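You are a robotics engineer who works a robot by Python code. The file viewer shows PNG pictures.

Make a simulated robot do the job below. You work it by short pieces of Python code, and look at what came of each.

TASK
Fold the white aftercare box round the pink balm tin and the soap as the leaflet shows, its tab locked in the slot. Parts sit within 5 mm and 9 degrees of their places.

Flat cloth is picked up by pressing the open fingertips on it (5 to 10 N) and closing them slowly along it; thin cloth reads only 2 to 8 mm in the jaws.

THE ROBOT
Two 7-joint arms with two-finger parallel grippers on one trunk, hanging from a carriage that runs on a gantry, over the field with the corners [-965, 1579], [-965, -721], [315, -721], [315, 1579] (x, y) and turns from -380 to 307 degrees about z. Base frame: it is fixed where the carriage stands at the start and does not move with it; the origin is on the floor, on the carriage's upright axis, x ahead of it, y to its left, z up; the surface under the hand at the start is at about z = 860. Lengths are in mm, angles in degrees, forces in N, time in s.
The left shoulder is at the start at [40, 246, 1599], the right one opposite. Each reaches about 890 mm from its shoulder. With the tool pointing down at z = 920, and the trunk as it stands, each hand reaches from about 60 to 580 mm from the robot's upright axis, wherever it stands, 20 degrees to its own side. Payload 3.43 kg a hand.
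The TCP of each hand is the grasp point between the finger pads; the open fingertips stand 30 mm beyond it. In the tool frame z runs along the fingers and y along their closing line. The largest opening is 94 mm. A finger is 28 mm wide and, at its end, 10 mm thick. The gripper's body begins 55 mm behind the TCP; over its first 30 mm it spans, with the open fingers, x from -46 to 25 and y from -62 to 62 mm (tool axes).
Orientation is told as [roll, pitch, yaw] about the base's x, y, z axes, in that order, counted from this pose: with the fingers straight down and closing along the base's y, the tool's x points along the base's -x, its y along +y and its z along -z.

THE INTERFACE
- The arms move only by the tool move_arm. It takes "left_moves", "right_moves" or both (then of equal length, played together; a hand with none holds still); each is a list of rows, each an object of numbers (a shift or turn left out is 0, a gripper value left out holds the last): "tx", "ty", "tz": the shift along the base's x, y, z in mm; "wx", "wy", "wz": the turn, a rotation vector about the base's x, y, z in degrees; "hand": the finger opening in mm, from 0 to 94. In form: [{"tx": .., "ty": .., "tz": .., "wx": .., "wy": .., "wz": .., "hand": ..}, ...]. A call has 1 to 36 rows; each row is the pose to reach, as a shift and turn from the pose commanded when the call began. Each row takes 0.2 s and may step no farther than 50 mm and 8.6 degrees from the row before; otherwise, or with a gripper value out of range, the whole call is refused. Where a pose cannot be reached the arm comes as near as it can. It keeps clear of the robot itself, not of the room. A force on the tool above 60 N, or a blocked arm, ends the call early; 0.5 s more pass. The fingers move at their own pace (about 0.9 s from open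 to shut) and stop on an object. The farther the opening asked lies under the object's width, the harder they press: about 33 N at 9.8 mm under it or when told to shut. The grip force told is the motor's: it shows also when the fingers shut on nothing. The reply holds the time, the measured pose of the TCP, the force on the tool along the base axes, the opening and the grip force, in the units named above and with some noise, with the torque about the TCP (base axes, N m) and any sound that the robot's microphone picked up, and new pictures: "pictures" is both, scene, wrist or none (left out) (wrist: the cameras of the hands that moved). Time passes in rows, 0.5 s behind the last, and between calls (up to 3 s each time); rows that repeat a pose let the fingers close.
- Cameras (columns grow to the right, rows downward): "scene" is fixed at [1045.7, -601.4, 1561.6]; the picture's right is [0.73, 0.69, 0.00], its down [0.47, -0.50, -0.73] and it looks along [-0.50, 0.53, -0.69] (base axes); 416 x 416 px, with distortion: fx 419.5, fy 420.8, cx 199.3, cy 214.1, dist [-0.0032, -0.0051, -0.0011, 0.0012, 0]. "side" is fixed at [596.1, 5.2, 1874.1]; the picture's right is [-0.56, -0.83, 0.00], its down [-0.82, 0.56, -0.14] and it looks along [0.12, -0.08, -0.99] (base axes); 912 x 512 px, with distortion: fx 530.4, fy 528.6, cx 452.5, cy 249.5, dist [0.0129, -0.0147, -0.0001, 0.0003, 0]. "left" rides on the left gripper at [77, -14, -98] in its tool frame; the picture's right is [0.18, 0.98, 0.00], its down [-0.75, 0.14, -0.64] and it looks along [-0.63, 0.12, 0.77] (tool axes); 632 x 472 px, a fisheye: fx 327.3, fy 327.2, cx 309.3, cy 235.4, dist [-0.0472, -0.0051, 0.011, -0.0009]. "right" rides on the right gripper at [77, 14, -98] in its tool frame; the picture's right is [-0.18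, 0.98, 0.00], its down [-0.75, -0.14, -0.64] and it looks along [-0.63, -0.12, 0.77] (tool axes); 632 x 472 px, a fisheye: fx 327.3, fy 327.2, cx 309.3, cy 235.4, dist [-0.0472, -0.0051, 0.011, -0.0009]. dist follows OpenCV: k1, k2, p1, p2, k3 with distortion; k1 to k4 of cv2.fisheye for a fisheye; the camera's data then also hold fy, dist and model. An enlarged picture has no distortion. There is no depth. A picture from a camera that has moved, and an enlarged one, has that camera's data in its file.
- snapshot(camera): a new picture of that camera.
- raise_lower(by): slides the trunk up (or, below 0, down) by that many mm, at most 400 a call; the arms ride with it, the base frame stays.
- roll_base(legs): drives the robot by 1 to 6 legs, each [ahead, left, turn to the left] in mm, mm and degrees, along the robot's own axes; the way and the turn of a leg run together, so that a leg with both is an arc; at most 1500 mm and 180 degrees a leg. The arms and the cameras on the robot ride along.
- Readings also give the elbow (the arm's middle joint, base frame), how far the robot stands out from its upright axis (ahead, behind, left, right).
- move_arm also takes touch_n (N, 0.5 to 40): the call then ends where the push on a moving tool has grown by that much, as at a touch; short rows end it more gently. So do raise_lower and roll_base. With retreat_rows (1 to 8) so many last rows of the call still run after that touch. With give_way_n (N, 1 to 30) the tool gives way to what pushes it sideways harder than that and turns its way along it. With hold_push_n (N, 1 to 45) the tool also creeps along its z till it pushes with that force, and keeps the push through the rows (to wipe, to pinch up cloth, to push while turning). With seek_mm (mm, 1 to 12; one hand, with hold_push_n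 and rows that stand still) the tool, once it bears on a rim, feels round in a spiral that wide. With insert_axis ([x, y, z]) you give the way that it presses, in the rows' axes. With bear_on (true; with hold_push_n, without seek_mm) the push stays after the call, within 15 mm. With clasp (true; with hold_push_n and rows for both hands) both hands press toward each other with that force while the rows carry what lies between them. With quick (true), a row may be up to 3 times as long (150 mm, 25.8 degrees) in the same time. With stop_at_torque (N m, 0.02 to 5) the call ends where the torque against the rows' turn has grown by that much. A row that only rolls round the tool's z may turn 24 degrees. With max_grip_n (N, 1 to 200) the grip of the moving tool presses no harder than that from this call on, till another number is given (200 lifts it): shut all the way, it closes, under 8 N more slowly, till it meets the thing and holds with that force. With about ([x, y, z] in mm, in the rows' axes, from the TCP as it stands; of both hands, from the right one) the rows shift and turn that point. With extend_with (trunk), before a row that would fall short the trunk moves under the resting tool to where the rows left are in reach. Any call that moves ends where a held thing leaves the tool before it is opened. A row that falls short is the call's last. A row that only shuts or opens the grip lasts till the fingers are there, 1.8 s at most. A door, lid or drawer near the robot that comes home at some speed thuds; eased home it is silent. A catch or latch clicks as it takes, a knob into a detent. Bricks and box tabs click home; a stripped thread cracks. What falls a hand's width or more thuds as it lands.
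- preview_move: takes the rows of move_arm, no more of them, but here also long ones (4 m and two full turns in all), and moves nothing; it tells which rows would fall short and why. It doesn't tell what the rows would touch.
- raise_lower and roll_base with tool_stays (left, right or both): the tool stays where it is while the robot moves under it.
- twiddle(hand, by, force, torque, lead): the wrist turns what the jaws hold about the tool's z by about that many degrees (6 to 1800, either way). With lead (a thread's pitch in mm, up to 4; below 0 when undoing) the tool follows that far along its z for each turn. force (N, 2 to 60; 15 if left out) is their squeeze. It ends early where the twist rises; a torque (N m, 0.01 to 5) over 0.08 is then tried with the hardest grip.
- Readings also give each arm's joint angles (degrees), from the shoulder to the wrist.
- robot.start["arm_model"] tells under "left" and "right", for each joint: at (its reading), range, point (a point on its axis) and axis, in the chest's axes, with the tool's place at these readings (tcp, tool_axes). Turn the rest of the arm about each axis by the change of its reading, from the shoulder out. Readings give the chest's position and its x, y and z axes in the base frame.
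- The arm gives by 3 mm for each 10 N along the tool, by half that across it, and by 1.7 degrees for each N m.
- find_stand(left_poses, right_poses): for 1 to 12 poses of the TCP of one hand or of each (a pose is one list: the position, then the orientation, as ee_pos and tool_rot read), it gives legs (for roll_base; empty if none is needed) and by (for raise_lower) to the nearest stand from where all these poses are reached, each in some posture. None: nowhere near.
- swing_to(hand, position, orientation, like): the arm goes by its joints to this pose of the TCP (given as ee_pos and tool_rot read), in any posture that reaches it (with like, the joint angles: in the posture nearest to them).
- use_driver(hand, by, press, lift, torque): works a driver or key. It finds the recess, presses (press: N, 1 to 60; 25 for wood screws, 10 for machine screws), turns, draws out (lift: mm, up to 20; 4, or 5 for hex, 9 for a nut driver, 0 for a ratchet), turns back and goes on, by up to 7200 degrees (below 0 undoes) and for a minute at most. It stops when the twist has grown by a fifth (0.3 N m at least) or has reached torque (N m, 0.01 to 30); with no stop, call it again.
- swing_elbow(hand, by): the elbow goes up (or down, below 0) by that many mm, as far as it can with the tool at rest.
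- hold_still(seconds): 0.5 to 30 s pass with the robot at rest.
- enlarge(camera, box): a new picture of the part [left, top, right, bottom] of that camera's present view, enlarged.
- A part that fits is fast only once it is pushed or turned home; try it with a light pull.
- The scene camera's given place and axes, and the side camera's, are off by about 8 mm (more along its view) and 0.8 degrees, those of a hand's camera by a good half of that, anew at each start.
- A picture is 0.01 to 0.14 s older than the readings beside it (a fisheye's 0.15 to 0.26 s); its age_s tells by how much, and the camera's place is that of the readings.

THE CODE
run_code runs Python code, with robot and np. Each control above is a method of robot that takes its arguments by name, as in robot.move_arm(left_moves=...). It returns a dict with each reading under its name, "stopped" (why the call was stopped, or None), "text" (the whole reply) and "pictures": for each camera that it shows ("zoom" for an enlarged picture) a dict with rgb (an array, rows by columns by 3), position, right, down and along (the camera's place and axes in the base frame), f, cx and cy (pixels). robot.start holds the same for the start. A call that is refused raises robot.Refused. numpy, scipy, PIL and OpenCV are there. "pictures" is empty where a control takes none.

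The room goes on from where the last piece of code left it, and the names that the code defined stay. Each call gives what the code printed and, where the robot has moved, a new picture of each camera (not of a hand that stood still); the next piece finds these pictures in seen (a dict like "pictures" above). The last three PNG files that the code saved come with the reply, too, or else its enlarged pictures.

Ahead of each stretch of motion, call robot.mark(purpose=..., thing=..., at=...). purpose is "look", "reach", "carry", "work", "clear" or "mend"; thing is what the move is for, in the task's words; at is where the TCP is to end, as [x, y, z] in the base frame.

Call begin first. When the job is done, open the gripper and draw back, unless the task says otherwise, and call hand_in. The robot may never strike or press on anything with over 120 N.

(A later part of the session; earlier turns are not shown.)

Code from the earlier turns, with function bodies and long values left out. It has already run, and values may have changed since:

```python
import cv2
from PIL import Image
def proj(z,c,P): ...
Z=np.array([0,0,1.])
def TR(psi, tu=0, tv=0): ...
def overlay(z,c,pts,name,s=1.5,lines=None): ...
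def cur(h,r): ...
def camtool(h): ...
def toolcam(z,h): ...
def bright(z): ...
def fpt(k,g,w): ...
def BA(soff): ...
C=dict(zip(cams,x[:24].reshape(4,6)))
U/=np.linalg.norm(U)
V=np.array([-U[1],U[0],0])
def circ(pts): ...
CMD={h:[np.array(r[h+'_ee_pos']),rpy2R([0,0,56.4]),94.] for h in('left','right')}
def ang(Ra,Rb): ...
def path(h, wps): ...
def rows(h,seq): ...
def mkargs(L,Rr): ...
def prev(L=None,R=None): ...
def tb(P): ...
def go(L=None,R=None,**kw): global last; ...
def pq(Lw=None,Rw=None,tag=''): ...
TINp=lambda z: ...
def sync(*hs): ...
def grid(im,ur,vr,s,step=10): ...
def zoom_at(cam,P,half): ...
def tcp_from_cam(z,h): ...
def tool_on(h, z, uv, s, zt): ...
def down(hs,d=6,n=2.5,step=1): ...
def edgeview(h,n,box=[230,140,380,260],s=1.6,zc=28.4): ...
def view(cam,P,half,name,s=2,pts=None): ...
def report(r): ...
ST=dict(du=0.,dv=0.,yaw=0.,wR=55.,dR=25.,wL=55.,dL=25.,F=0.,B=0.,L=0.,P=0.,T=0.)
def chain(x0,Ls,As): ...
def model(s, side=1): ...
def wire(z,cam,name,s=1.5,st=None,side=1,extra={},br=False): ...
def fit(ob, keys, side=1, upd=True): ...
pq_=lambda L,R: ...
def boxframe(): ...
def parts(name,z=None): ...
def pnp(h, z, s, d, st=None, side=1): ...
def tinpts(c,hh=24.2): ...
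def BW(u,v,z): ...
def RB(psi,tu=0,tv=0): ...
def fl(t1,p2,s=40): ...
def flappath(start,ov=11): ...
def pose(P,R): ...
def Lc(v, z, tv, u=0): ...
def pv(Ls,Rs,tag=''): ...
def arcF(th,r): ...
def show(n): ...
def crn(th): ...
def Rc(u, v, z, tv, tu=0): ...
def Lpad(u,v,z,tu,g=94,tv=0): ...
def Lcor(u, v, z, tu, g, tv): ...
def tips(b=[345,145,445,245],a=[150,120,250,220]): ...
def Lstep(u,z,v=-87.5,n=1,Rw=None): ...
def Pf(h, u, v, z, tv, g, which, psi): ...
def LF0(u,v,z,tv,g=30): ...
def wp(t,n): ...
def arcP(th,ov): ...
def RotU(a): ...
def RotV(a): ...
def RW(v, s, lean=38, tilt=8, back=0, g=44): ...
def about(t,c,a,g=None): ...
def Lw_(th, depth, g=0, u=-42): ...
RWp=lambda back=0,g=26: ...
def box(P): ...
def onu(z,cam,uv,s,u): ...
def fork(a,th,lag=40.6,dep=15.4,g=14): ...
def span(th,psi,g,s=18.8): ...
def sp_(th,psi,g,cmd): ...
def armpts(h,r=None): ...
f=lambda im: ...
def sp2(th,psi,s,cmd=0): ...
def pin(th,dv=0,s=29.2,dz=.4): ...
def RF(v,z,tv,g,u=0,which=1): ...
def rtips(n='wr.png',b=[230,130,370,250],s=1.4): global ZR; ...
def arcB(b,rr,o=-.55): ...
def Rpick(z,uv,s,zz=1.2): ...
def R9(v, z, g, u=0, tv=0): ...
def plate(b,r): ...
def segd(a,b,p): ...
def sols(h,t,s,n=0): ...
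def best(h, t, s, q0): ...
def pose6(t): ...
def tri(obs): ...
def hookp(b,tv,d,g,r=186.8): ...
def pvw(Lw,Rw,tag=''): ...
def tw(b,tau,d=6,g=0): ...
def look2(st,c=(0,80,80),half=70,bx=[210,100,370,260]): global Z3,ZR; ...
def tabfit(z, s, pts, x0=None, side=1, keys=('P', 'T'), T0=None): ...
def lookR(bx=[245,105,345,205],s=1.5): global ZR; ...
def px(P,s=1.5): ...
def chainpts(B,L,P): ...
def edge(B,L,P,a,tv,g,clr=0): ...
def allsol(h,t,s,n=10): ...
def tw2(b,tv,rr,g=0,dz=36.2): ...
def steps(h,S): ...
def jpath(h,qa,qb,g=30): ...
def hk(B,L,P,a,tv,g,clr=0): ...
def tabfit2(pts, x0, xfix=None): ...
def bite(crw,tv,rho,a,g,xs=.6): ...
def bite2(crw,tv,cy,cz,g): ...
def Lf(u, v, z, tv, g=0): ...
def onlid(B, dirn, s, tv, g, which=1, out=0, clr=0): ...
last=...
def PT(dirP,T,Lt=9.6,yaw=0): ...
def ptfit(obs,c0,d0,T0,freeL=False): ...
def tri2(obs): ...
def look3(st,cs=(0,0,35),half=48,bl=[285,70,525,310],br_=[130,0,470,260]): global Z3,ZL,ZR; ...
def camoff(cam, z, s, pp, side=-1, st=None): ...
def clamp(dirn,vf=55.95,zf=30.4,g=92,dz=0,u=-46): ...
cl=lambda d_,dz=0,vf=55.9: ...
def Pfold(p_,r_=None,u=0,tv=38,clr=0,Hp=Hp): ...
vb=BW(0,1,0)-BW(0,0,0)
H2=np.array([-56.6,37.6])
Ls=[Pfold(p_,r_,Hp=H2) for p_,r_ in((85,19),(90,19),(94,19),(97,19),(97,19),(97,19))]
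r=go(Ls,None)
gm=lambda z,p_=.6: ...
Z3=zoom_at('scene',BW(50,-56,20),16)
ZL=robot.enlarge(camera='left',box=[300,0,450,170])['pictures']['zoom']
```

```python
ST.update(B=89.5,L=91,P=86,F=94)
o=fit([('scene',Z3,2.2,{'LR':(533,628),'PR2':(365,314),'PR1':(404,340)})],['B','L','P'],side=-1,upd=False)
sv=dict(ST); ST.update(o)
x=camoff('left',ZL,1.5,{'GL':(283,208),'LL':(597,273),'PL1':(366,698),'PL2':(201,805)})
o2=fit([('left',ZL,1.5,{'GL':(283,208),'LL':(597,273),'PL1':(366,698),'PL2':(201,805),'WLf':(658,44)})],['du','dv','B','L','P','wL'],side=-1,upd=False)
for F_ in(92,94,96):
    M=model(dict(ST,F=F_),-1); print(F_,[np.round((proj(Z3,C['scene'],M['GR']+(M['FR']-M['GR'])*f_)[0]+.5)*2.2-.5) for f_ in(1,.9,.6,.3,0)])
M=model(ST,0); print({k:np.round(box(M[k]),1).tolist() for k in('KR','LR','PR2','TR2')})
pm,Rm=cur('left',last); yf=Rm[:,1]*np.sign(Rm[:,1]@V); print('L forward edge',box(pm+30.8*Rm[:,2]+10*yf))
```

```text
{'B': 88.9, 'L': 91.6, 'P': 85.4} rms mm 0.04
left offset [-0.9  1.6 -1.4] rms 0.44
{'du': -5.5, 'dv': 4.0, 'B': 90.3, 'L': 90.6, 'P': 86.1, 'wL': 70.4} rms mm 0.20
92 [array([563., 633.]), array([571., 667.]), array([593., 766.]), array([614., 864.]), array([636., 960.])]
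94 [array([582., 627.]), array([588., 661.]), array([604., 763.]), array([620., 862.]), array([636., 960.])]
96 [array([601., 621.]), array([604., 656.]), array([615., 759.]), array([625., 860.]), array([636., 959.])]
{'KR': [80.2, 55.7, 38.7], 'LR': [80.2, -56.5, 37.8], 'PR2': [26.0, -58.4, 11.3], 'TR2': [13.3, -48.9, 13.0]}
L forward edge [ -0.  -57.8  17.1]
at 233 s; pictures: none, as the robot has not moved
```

```python
ST.update(sv); ST.update(B=89.5,L=91,P=86,F=92.5,wL=70,dL=105)
Ls=path('left',[wp(Lf(0,-62,19.5,38),2),wp(Lf(-12,-84,27,36,30),2)])
steps('left',Ls)
robot.mark(purpose='clear',thing='lid flap of the aftercare box',at=list(Ls[-1][0]))
r=go(Ls,None)
look3(ST,cs=(20,-50,25),half=30,bl=[280,20,500,240],br_=[330,20,520,210])
```

```text
left steps mm [2, 5, 13, 23] deg max 1.0 end [ -12.  -122.3   37.2]
t 233.9 stopped: None
  left box [ -13.9 -112.8   39.4] err [3.8 6.7 2.1] aerr 0.4 F [4.8, 9.94, 11.4] open 27.8 grip 0.0 q [  30   -7 -136   82   36  -90    8]
  right box [-49.1  20.1  64.7] err [0.9 0.3 3.8] aerr 0.9 F [-0.62, -0.89, 10.4] open 92.4 grip 1.4 q [  67   14 -124   97  -54  -20   82]
  ['stops so far: 2']
at 234 s; pictures: scene, left, side, b.png, wl.png, wr.png
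```

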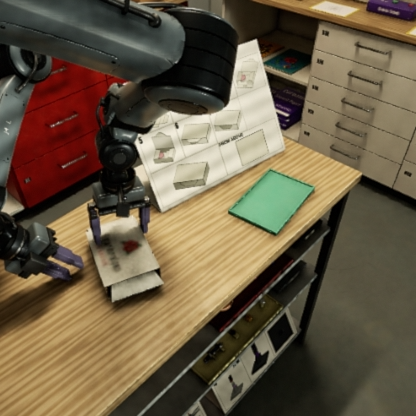

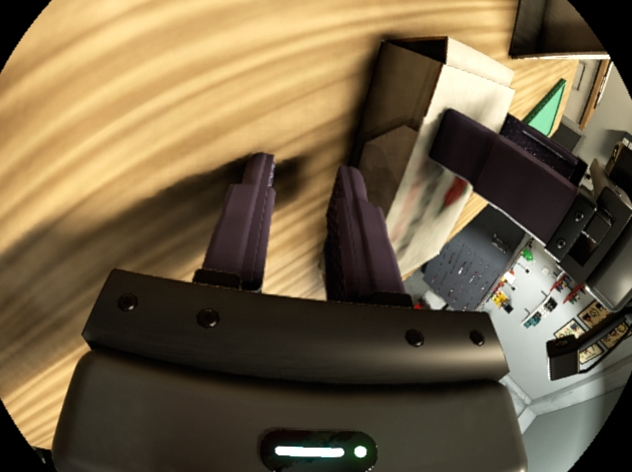

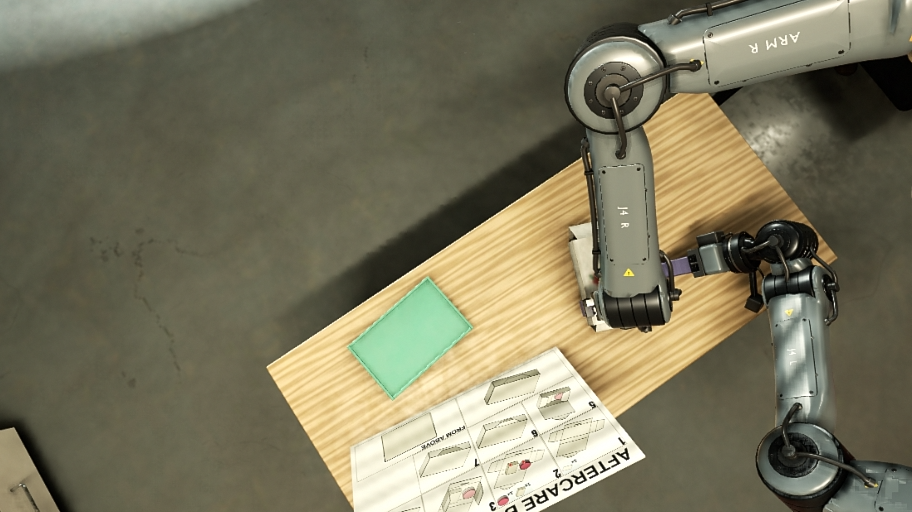

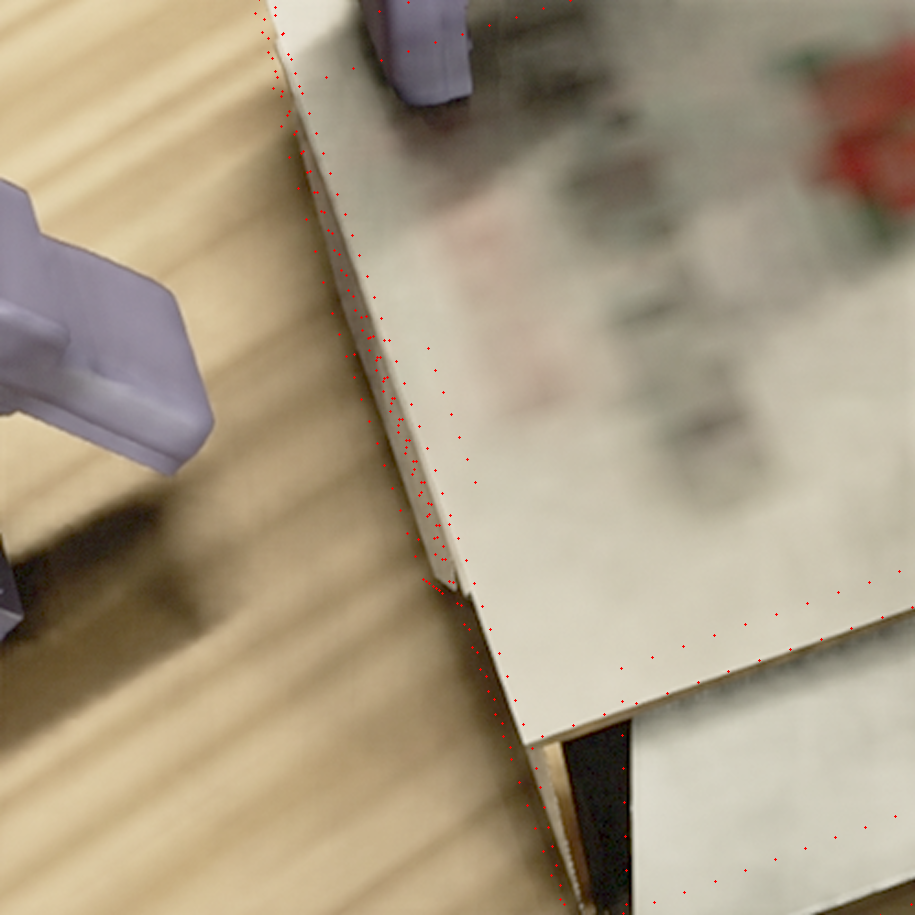

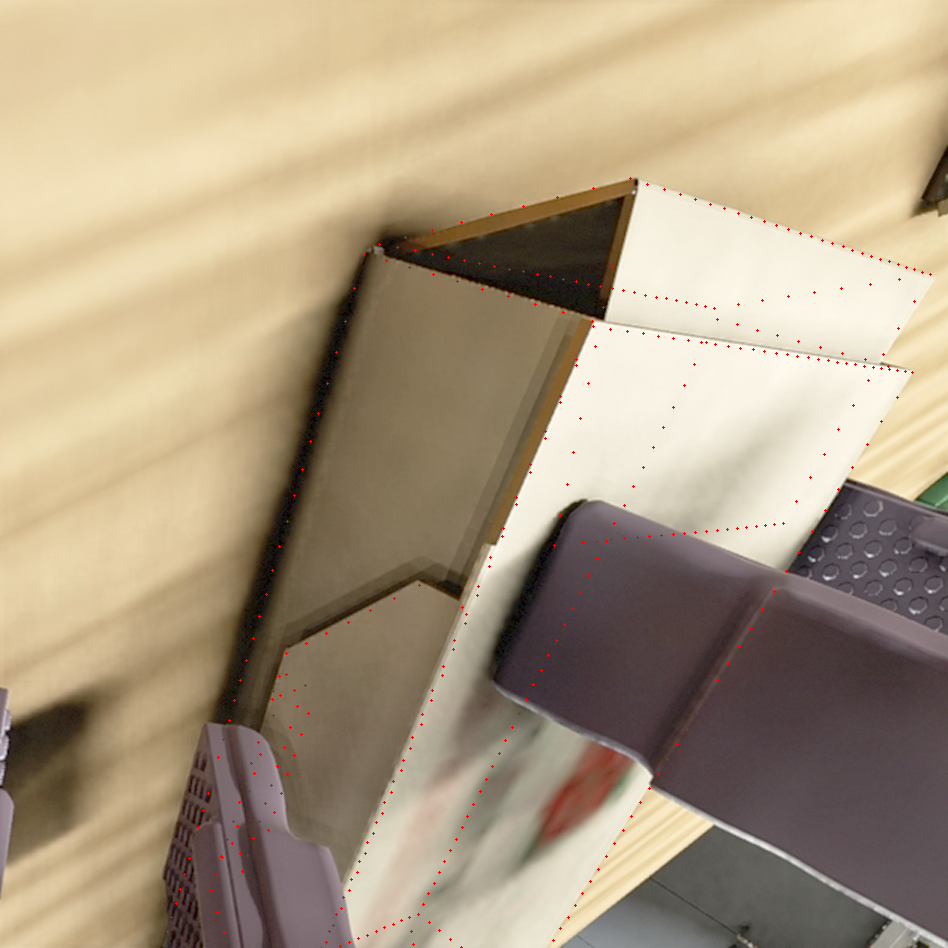

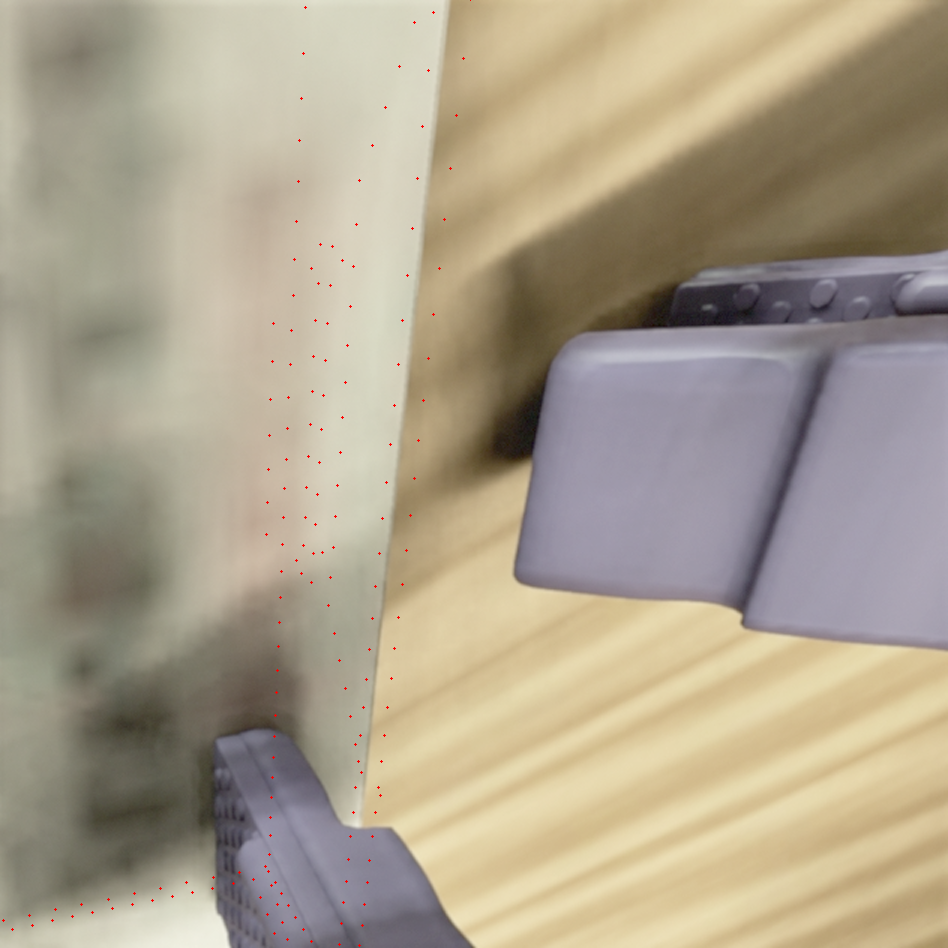

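```python
ST.update(dv=3.9)
def tipc(psi,u,v,z,tv,g): Rr=RB(psi,0,tv); return (BW(u,v,z)-30.8*Rr[:,2],Rr,g)
Ls=path('left',[wp(tipc(0,-20,-102,32,33,30),1),wp(tipc(0,-70,-100,44,22,30),2),wp(tipc(0,-118,-68,40,9,70),2),wp(tipc(0,-120,-15,22,0,70),2),wp(tipc(0,-116,0,15.5,0,70),2)])
p,R,g=CMD['right']
Rs=path('right',[(p+8*Z+2*vb,R,92,1),(p+28*Z+2*vb+10*U,R,92,2),wp(tipc(180,60,4,62,0,70),2),wp(tipc(180,130,0,50,0,70),2),wp(tipc(180,132,0,15.5,0,70),2)])
steps('left',Ls); steps('right',Rs); pv(Ls,Rs)
pv(Ls+[tipc(0,-94,0,15.5,0,70)],Rs+[tipc(180,94,0,15.5,0,70)])
for t in Ls:
    tp=[box(t[0]+30.8*t[1][:,2]+s*(t[2]/2+10)*t[1][:,1]+x_*14*t[1][:,0]) for s in(1,-1) for x_ in(1,-1)]
    print(np.round(np.min(tp,0)),np.round(np.max(tp,0)))
```

```text
left steps mm [23, 24, 29, 33, 30, 33, 28, 11, 6] deg max 6.5 end [-116.    -0.    46.3]
right steps mm [8, 12, 11, 41, 56, 45, 27, 14, 21] deg max 2.7 end [132.   -0.   46.3]
 | every row is in reach
 | every row is in reach
[ -34. -123.   18.] [ -6. -81.  46.]
[ -56. -124.   29.] [-28. -79.  52.]
[ -84. -123.   35.] [-56. -77.  53.]
[-114. -132.   30.] [-86. -45.  54.]
[-132. -112.   33.] [-104.  -24.   47.]
[-133.  -83.   28.] [-105.    6.   35.]
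[-134.  -60.   22.] [-106.   30.   22.]
[-133.  -50.   18.] [-105.   40.   18.]
[-130.  -45.   16.] [-102.   45.   16.]
at 234 s; pictures: scene, side
```

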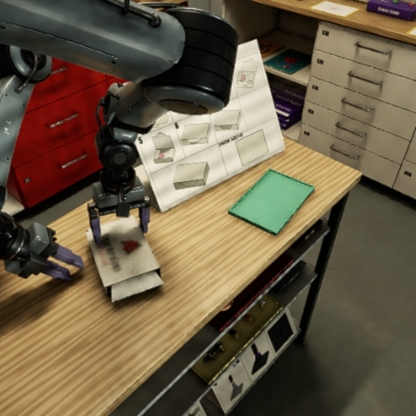

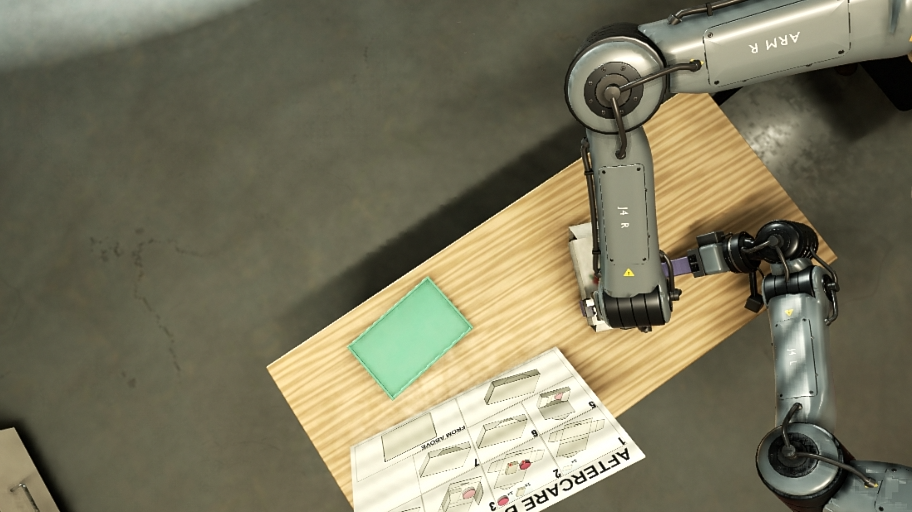

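```python
Rs=path('right',[(p+8*Z+1*vb,R,92,1),(p+28*Z+2*vb+10*U,R,92,2),wp(tipc(180,70,4,62,0,70),3),wp(tipc(180,130,0,50,0,70),2),wp(tipc(180,132,0,15.5,0,70),2)])
Ls=path('left',[wp(tipc(0,-20,-102,32,33,30),1),wp(tipc(0,-70,-100,44,22,30),3),wp(tipc(0,-118,-68,42,9,70),2),wp(tipc(0,-120,-15,22,0,70),2),wp(tipc(0,-116,0,15.5,0,70),2)])
steps('left',Ls); steps('right',Rs); pv(Ls,Rs)
robot.mark(purpose='reach',thing='side walls of the aftercare box',at=list(Rs[-1][0]))
r=go(Ls,Rs)
look3(dict(ST,wR=40,dR=118),cs=(10,0,20),half=52,bl=[170,100,450,300],br_=[170,100,450,300])
```

```text
left steps mm [23, 15, 18, 20, 32, 31, 33, 28, 11, 6] deg max 6.5 end [-116.    -0.    46.3]
right steps mm [8, 12, 11, 24, 42, 40, 38, 24, 14, 21] deg max 1.8 end [132.   -0.   46.3]
 | every row is in reach
t 236.7 stopped: None
  left box [-121.1    5.4   45.9] err [-0.7  0.3 -0.4] aerr 0.7 F [0.83, -0.21, -1.0] open 70.1 grip 0.0 q [ -7   6 -46  94   3 -85 -48]
  right box [128.7   1.9  44.5] err [ 1.1 -0.7 -1.8] aerr 0.1 F [-0.25, -0.74, 0.1] open 69.5 grip 0.0 q [  61   46 -125  108  -39  -34   54]
  ['stops so far: 2']
at 237 s; pictures: scene, right, left, side, b.png, wl.png, wr.png
```

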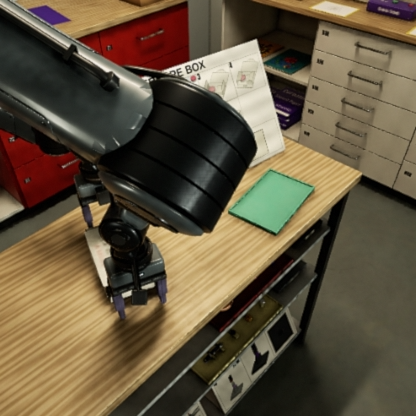

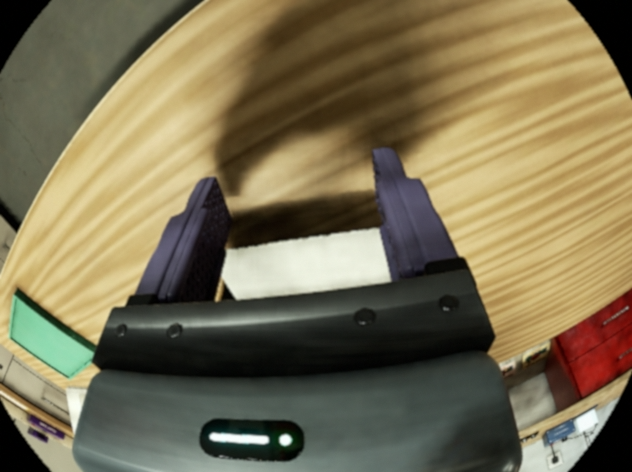

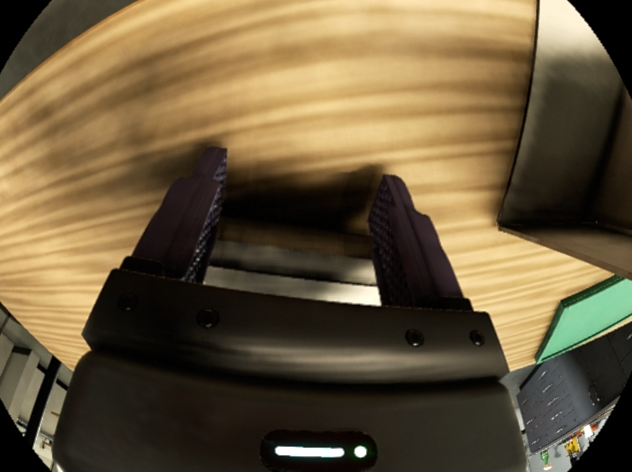

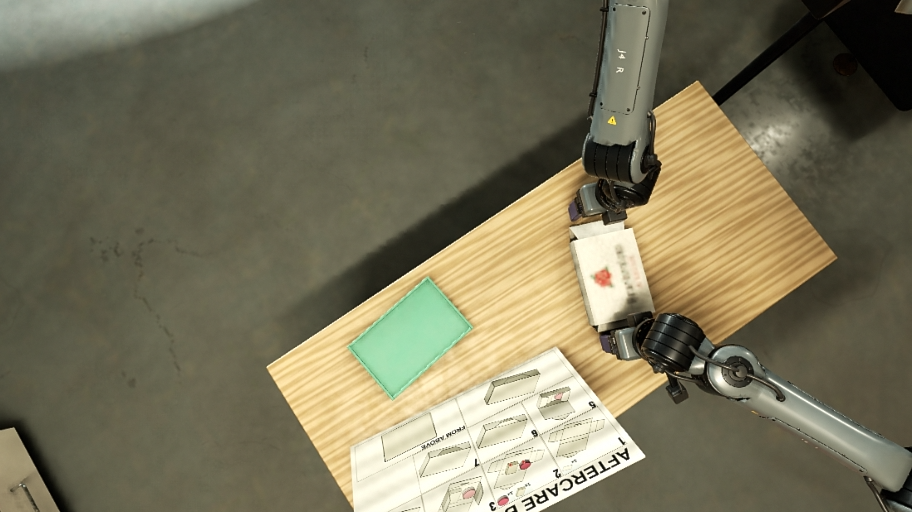

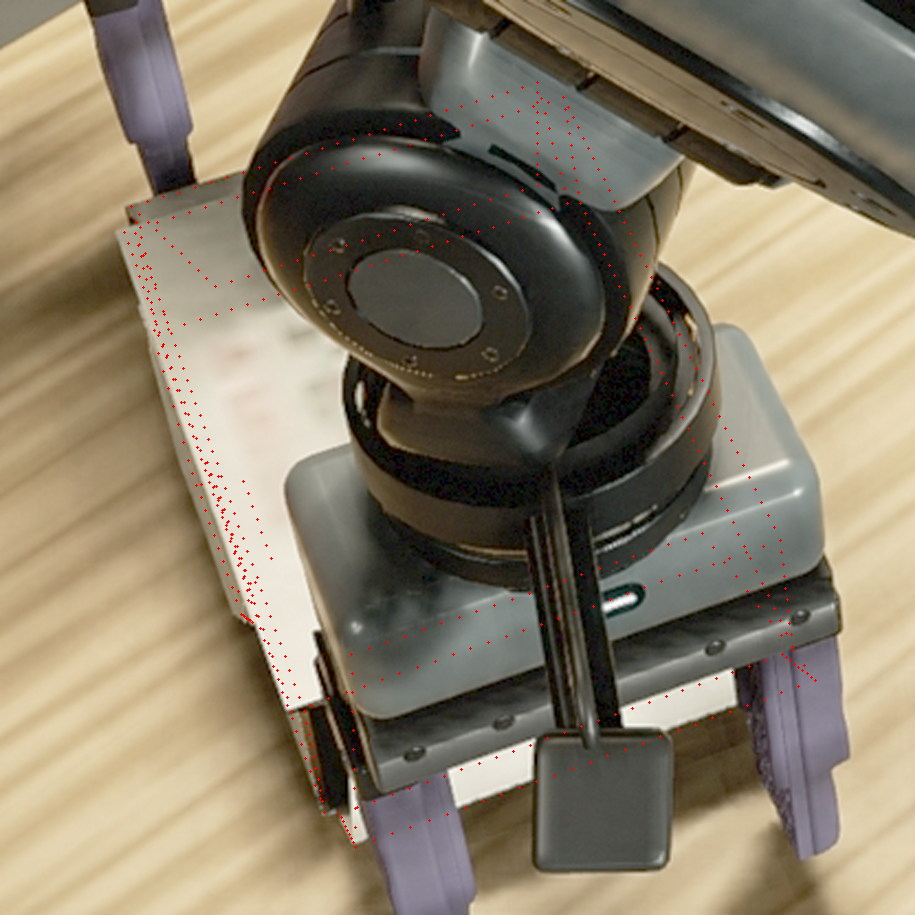

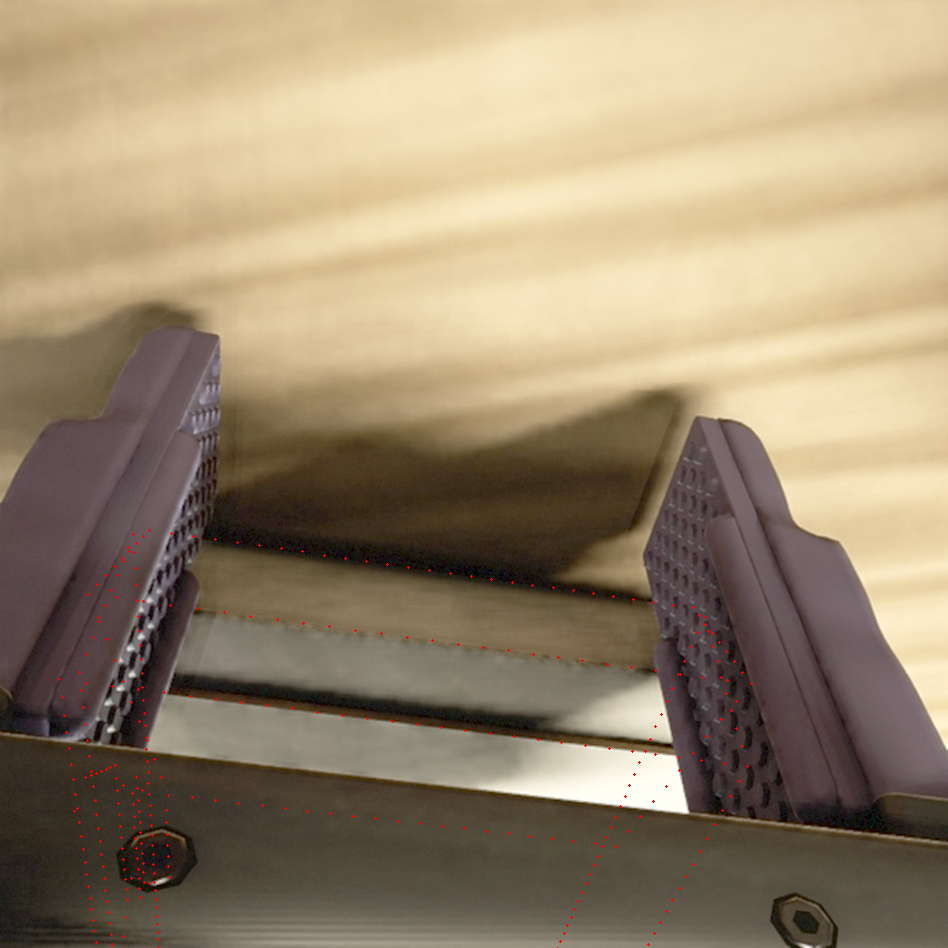

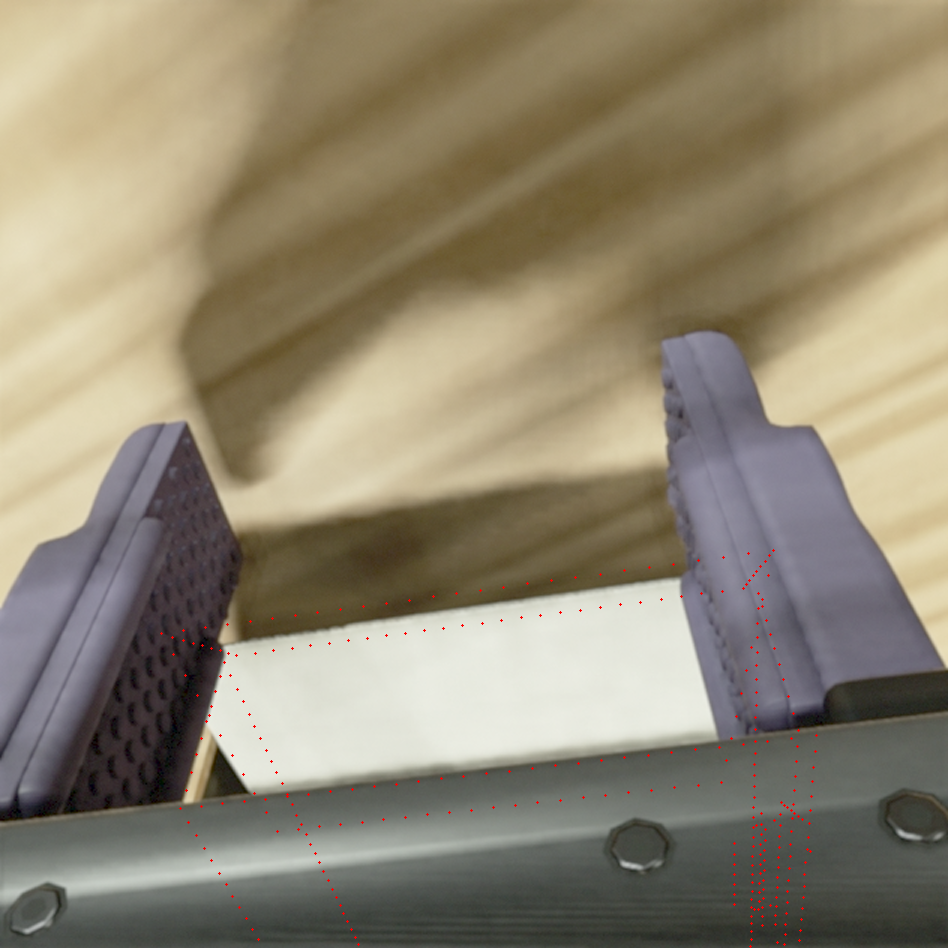

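```python
ZD=zoom_at('side',BW(0,0,20),42); wire(ZD,'side','a.png',1.5,st=dict(ST,wR=40,dR=118),side=-1)
Z3=zoom_at('scene',BW(0,-55,20),40); wire(Z3,'scene','b.png',2.2,st=dict(ST,wR=40,dR=118),side=-1,br=True)
print(np.round(box(armpts('right')[3])))
```

```text
[359.   8. 500.]
at 237 s; pictures: a.png, b.png
```

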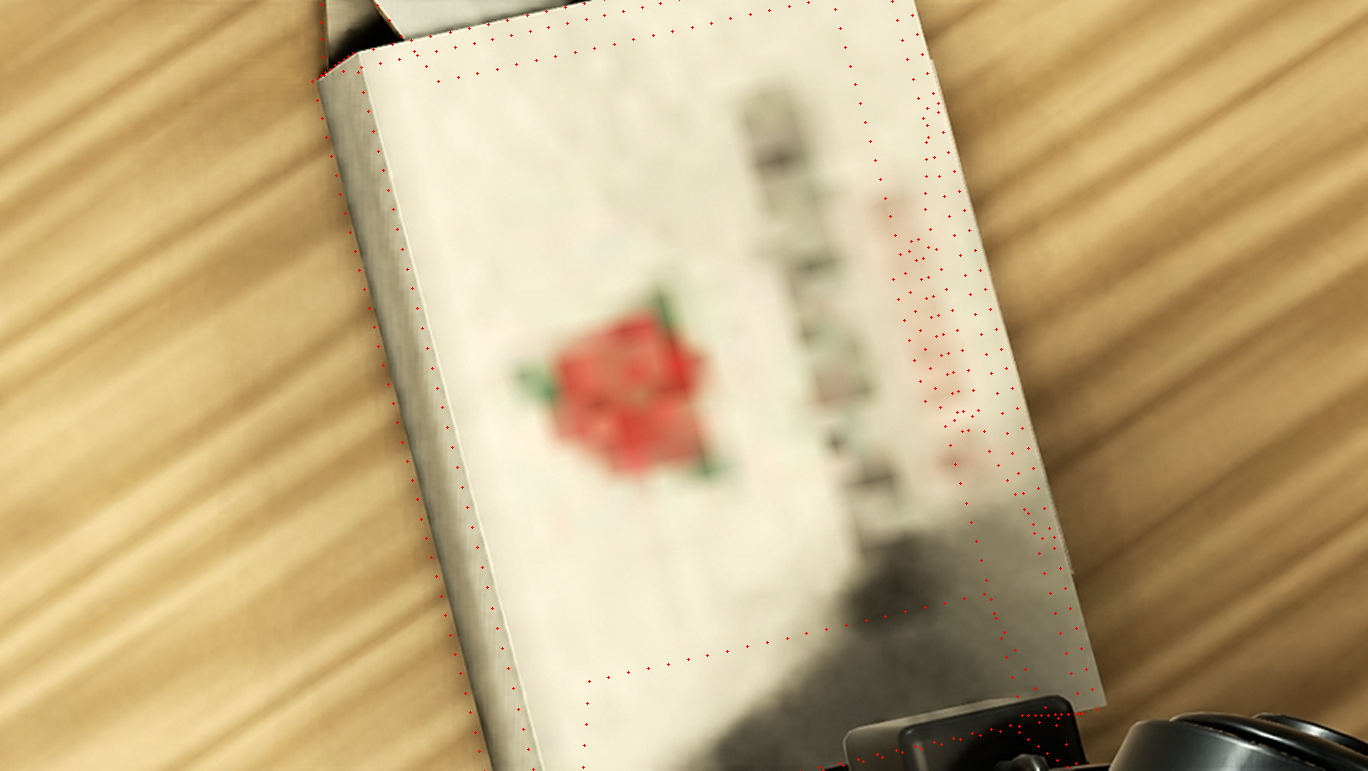

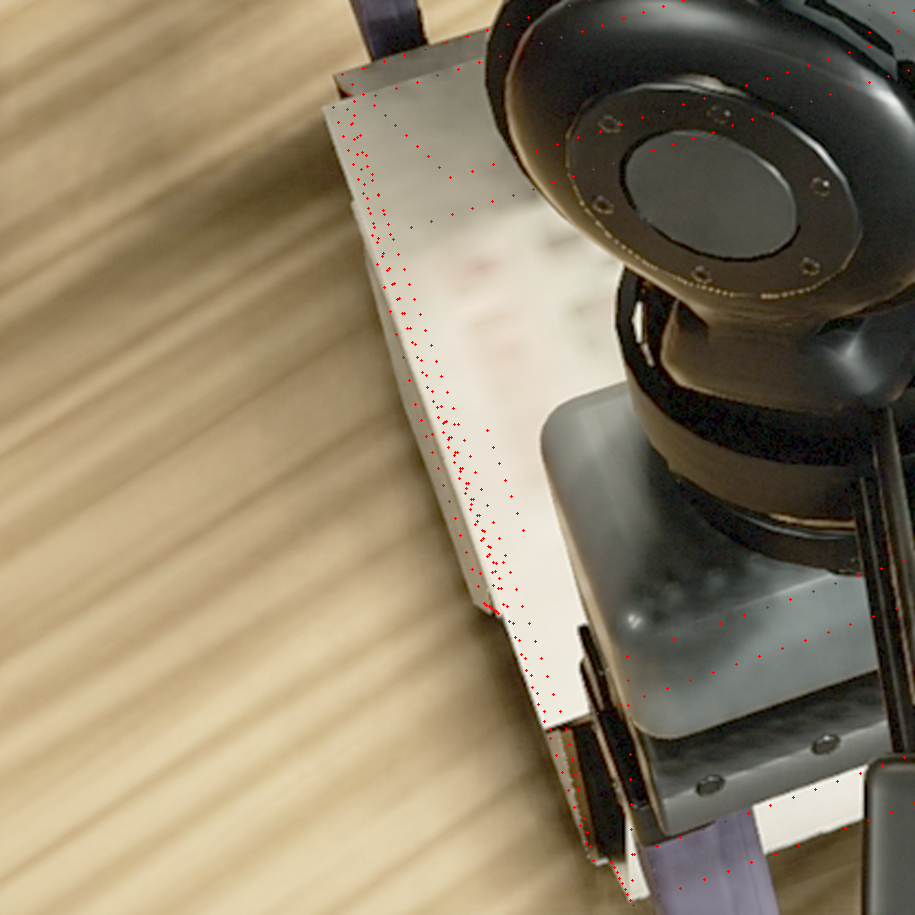

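```python
ST.update(du=-4.3,dv=3.7,yaw=-.55,B=90.7,L=89.5,F=90.5,P=85.5)
Rs=[tipc(180,u_,0,z_,0,70) for u_,z_ in((125,16),(118,17),(111,19),(105,21),(100,22),(96,22),(93.5,22),(92.6,22),(92.6,22),(92.6,22))]
Ls=[tipc(0,u_,0,z_,0,70) for u_,z_ in((-111,16),(-108,17),(-105,19),(-102,21),(-98.5,22),(-95.5,22),(-93.3,22),(-92.6,22),(-92.6,22),(-92.6,22))]
pv(Ls,Rs)
robot.mark(purpose='work',thing='side walls of the aftercare box',at=list(Rs[-1][0]))
r=go(Ls,Rs)
look3(dict(ST,wR=90,dR=88,wL=90,dL=88),cs=(10,0,20),half=52,bl=[190,130,430,290],br_=[190,130,430,290])
```

```text
| every row is in reach
t 238.8 stopped: None
  left box [-98.4   4.   51.6] err [-1.5 -0.6 -1.2] aerr 0.7 Fmean [-2.74, 0.01, 0.07] open 70.1 grip 0.0 q [ -5   5 -50  93   4 -87 -46]
  right box [89.6  1.8 52.8] err [ 1.3 -1.  -0. ] aerr 0.3 Fmean [2.31, -0.53, 0.77] open 70.5 grip 0.1 q [  60   41 -122  108  -45  -36   61]
  ['stops so far: 2']
at 239 s; pictures: scene, right, left, side, b.png, wl.png, wr.png
```

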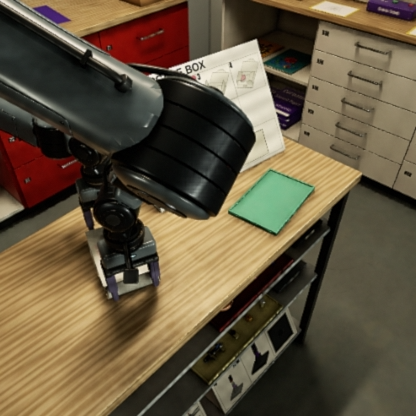

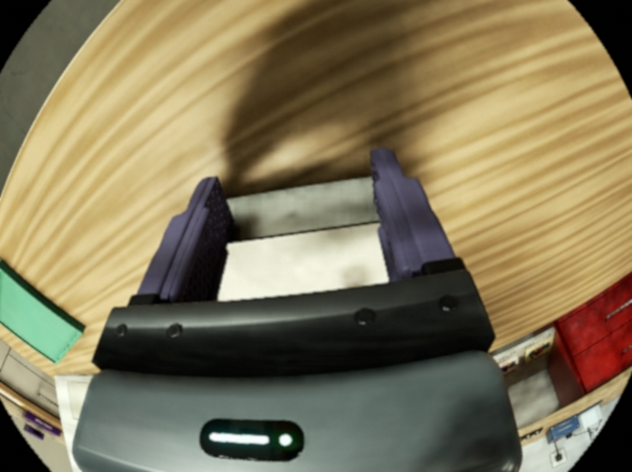

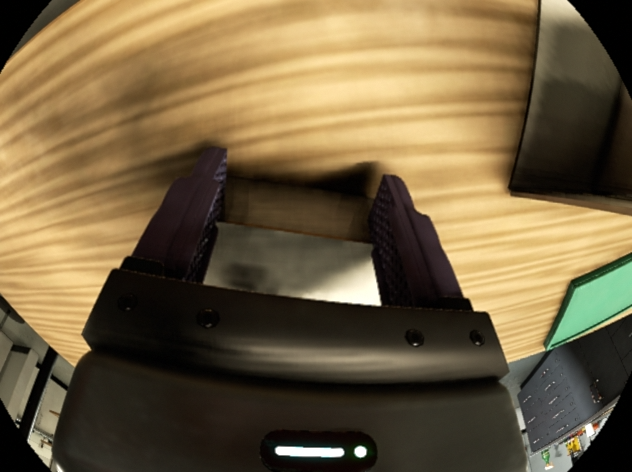

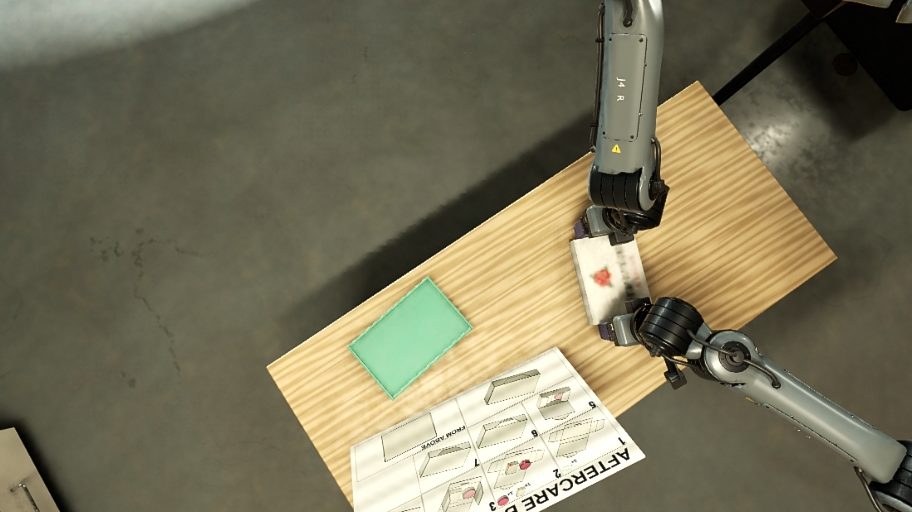

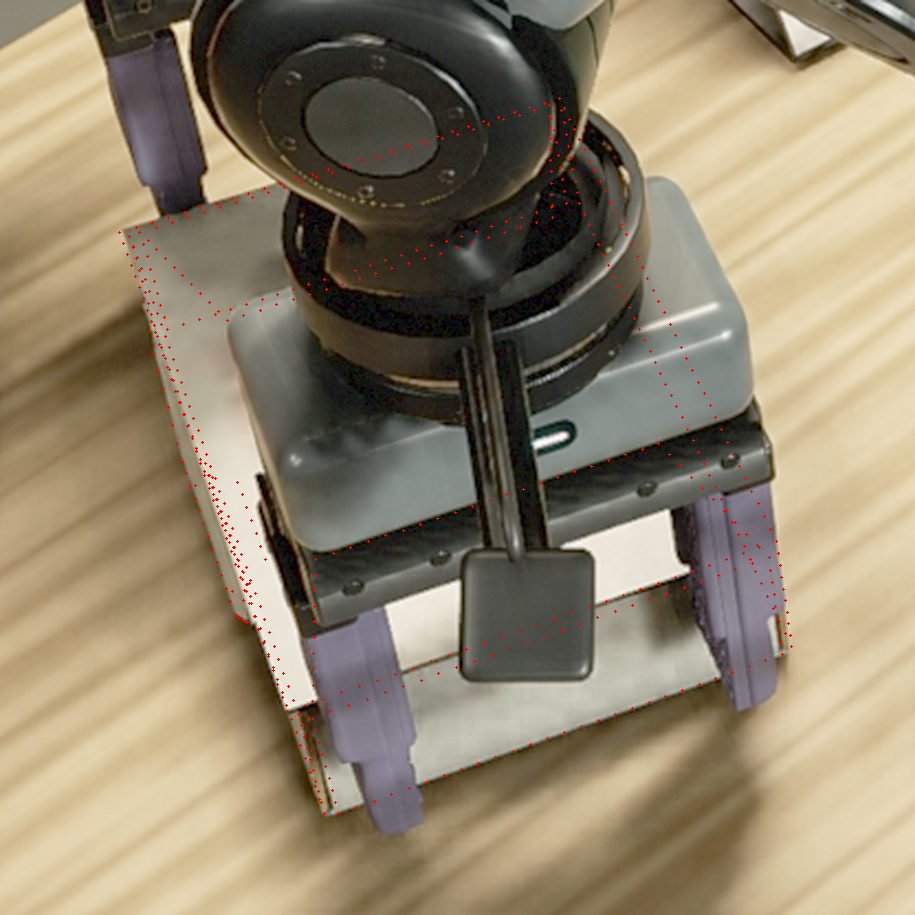

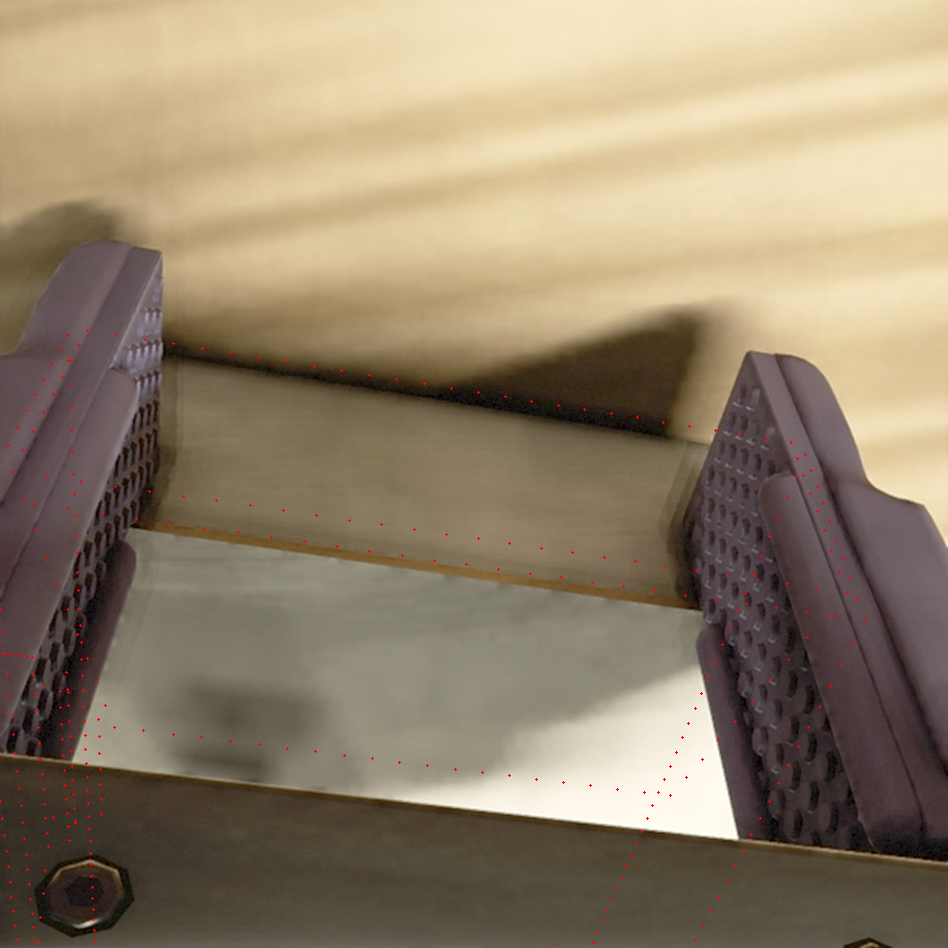

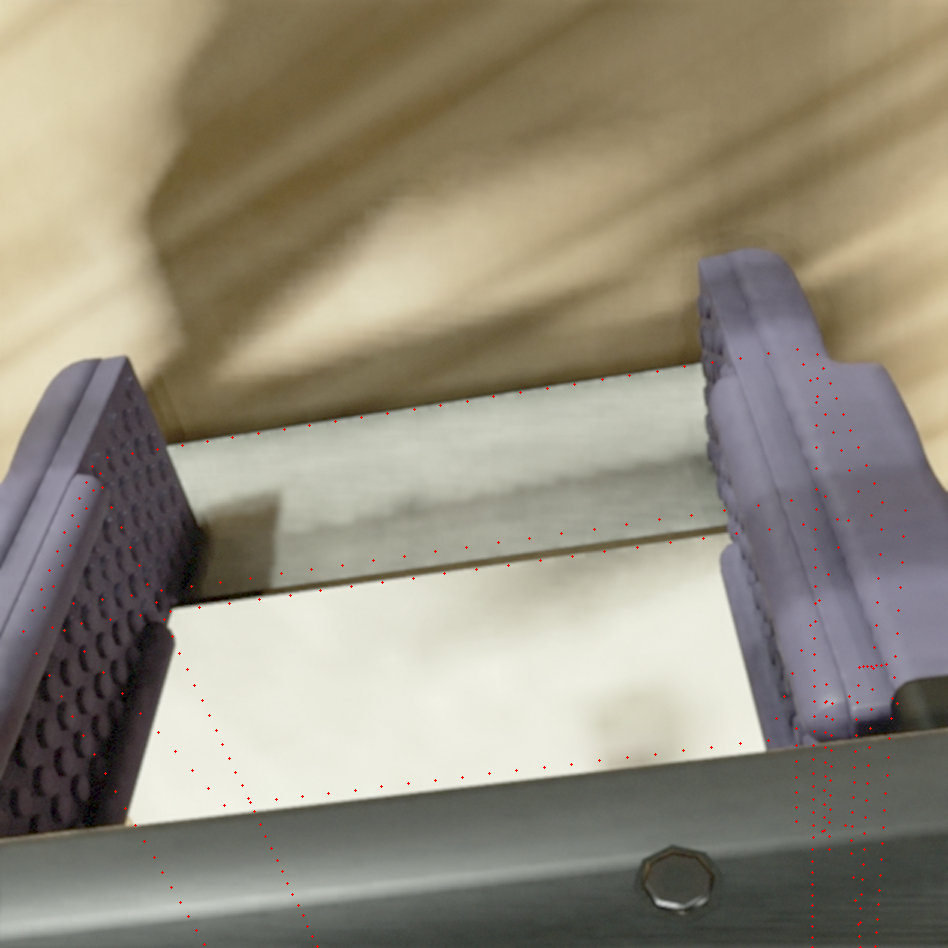

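```python
Rs=[tipc(180,u_,0,z_,0,g_) for u_,z_,g_ in((94.5,22,70),(98,22,70),(104,23,94),(113,25,94),(120,28,94))]
Ls=[tipc(0,-u_,0,z_,0,g_) for u_,z_,g_ in((94.5,22,70),(98,22,70),(104,23,94),(113,25,94),(120,28,94))]
robot.mark(purpose='clear',thing='side walls of the aftercare box',at=list(Rs[-1][0]))
r=go(Ls,Rs)
look3(dict(ST,wR=90,dR=88,wL=90,dL=88),cs=(10,0,20),half=52,bl=[190,150,430,310],br_=[190,150,430,310])
```

```text
t 240.4 stopped: None
  left box [-124.7    6.    58.3] err [-0.4  1.1 -0.5] aerr 0.7 F [-0.58, -0.98, -0.2] open 94.0 grip 0.1 q [ -8   7 -46  97   2 -87 -48]
  right box [115.8   0.9  57.8] err [ 0.1 -1.7 -1. ] aerr 0.2 F [-0.34, -1.32, 0.0] open 93.7 grip 0.1 q [  61   45 -122  110  -43  -35   57]
  ['stops so far: 2']
at 240 s; pictures: scene, right, left, side, b.png, wl.png, wr.png
```

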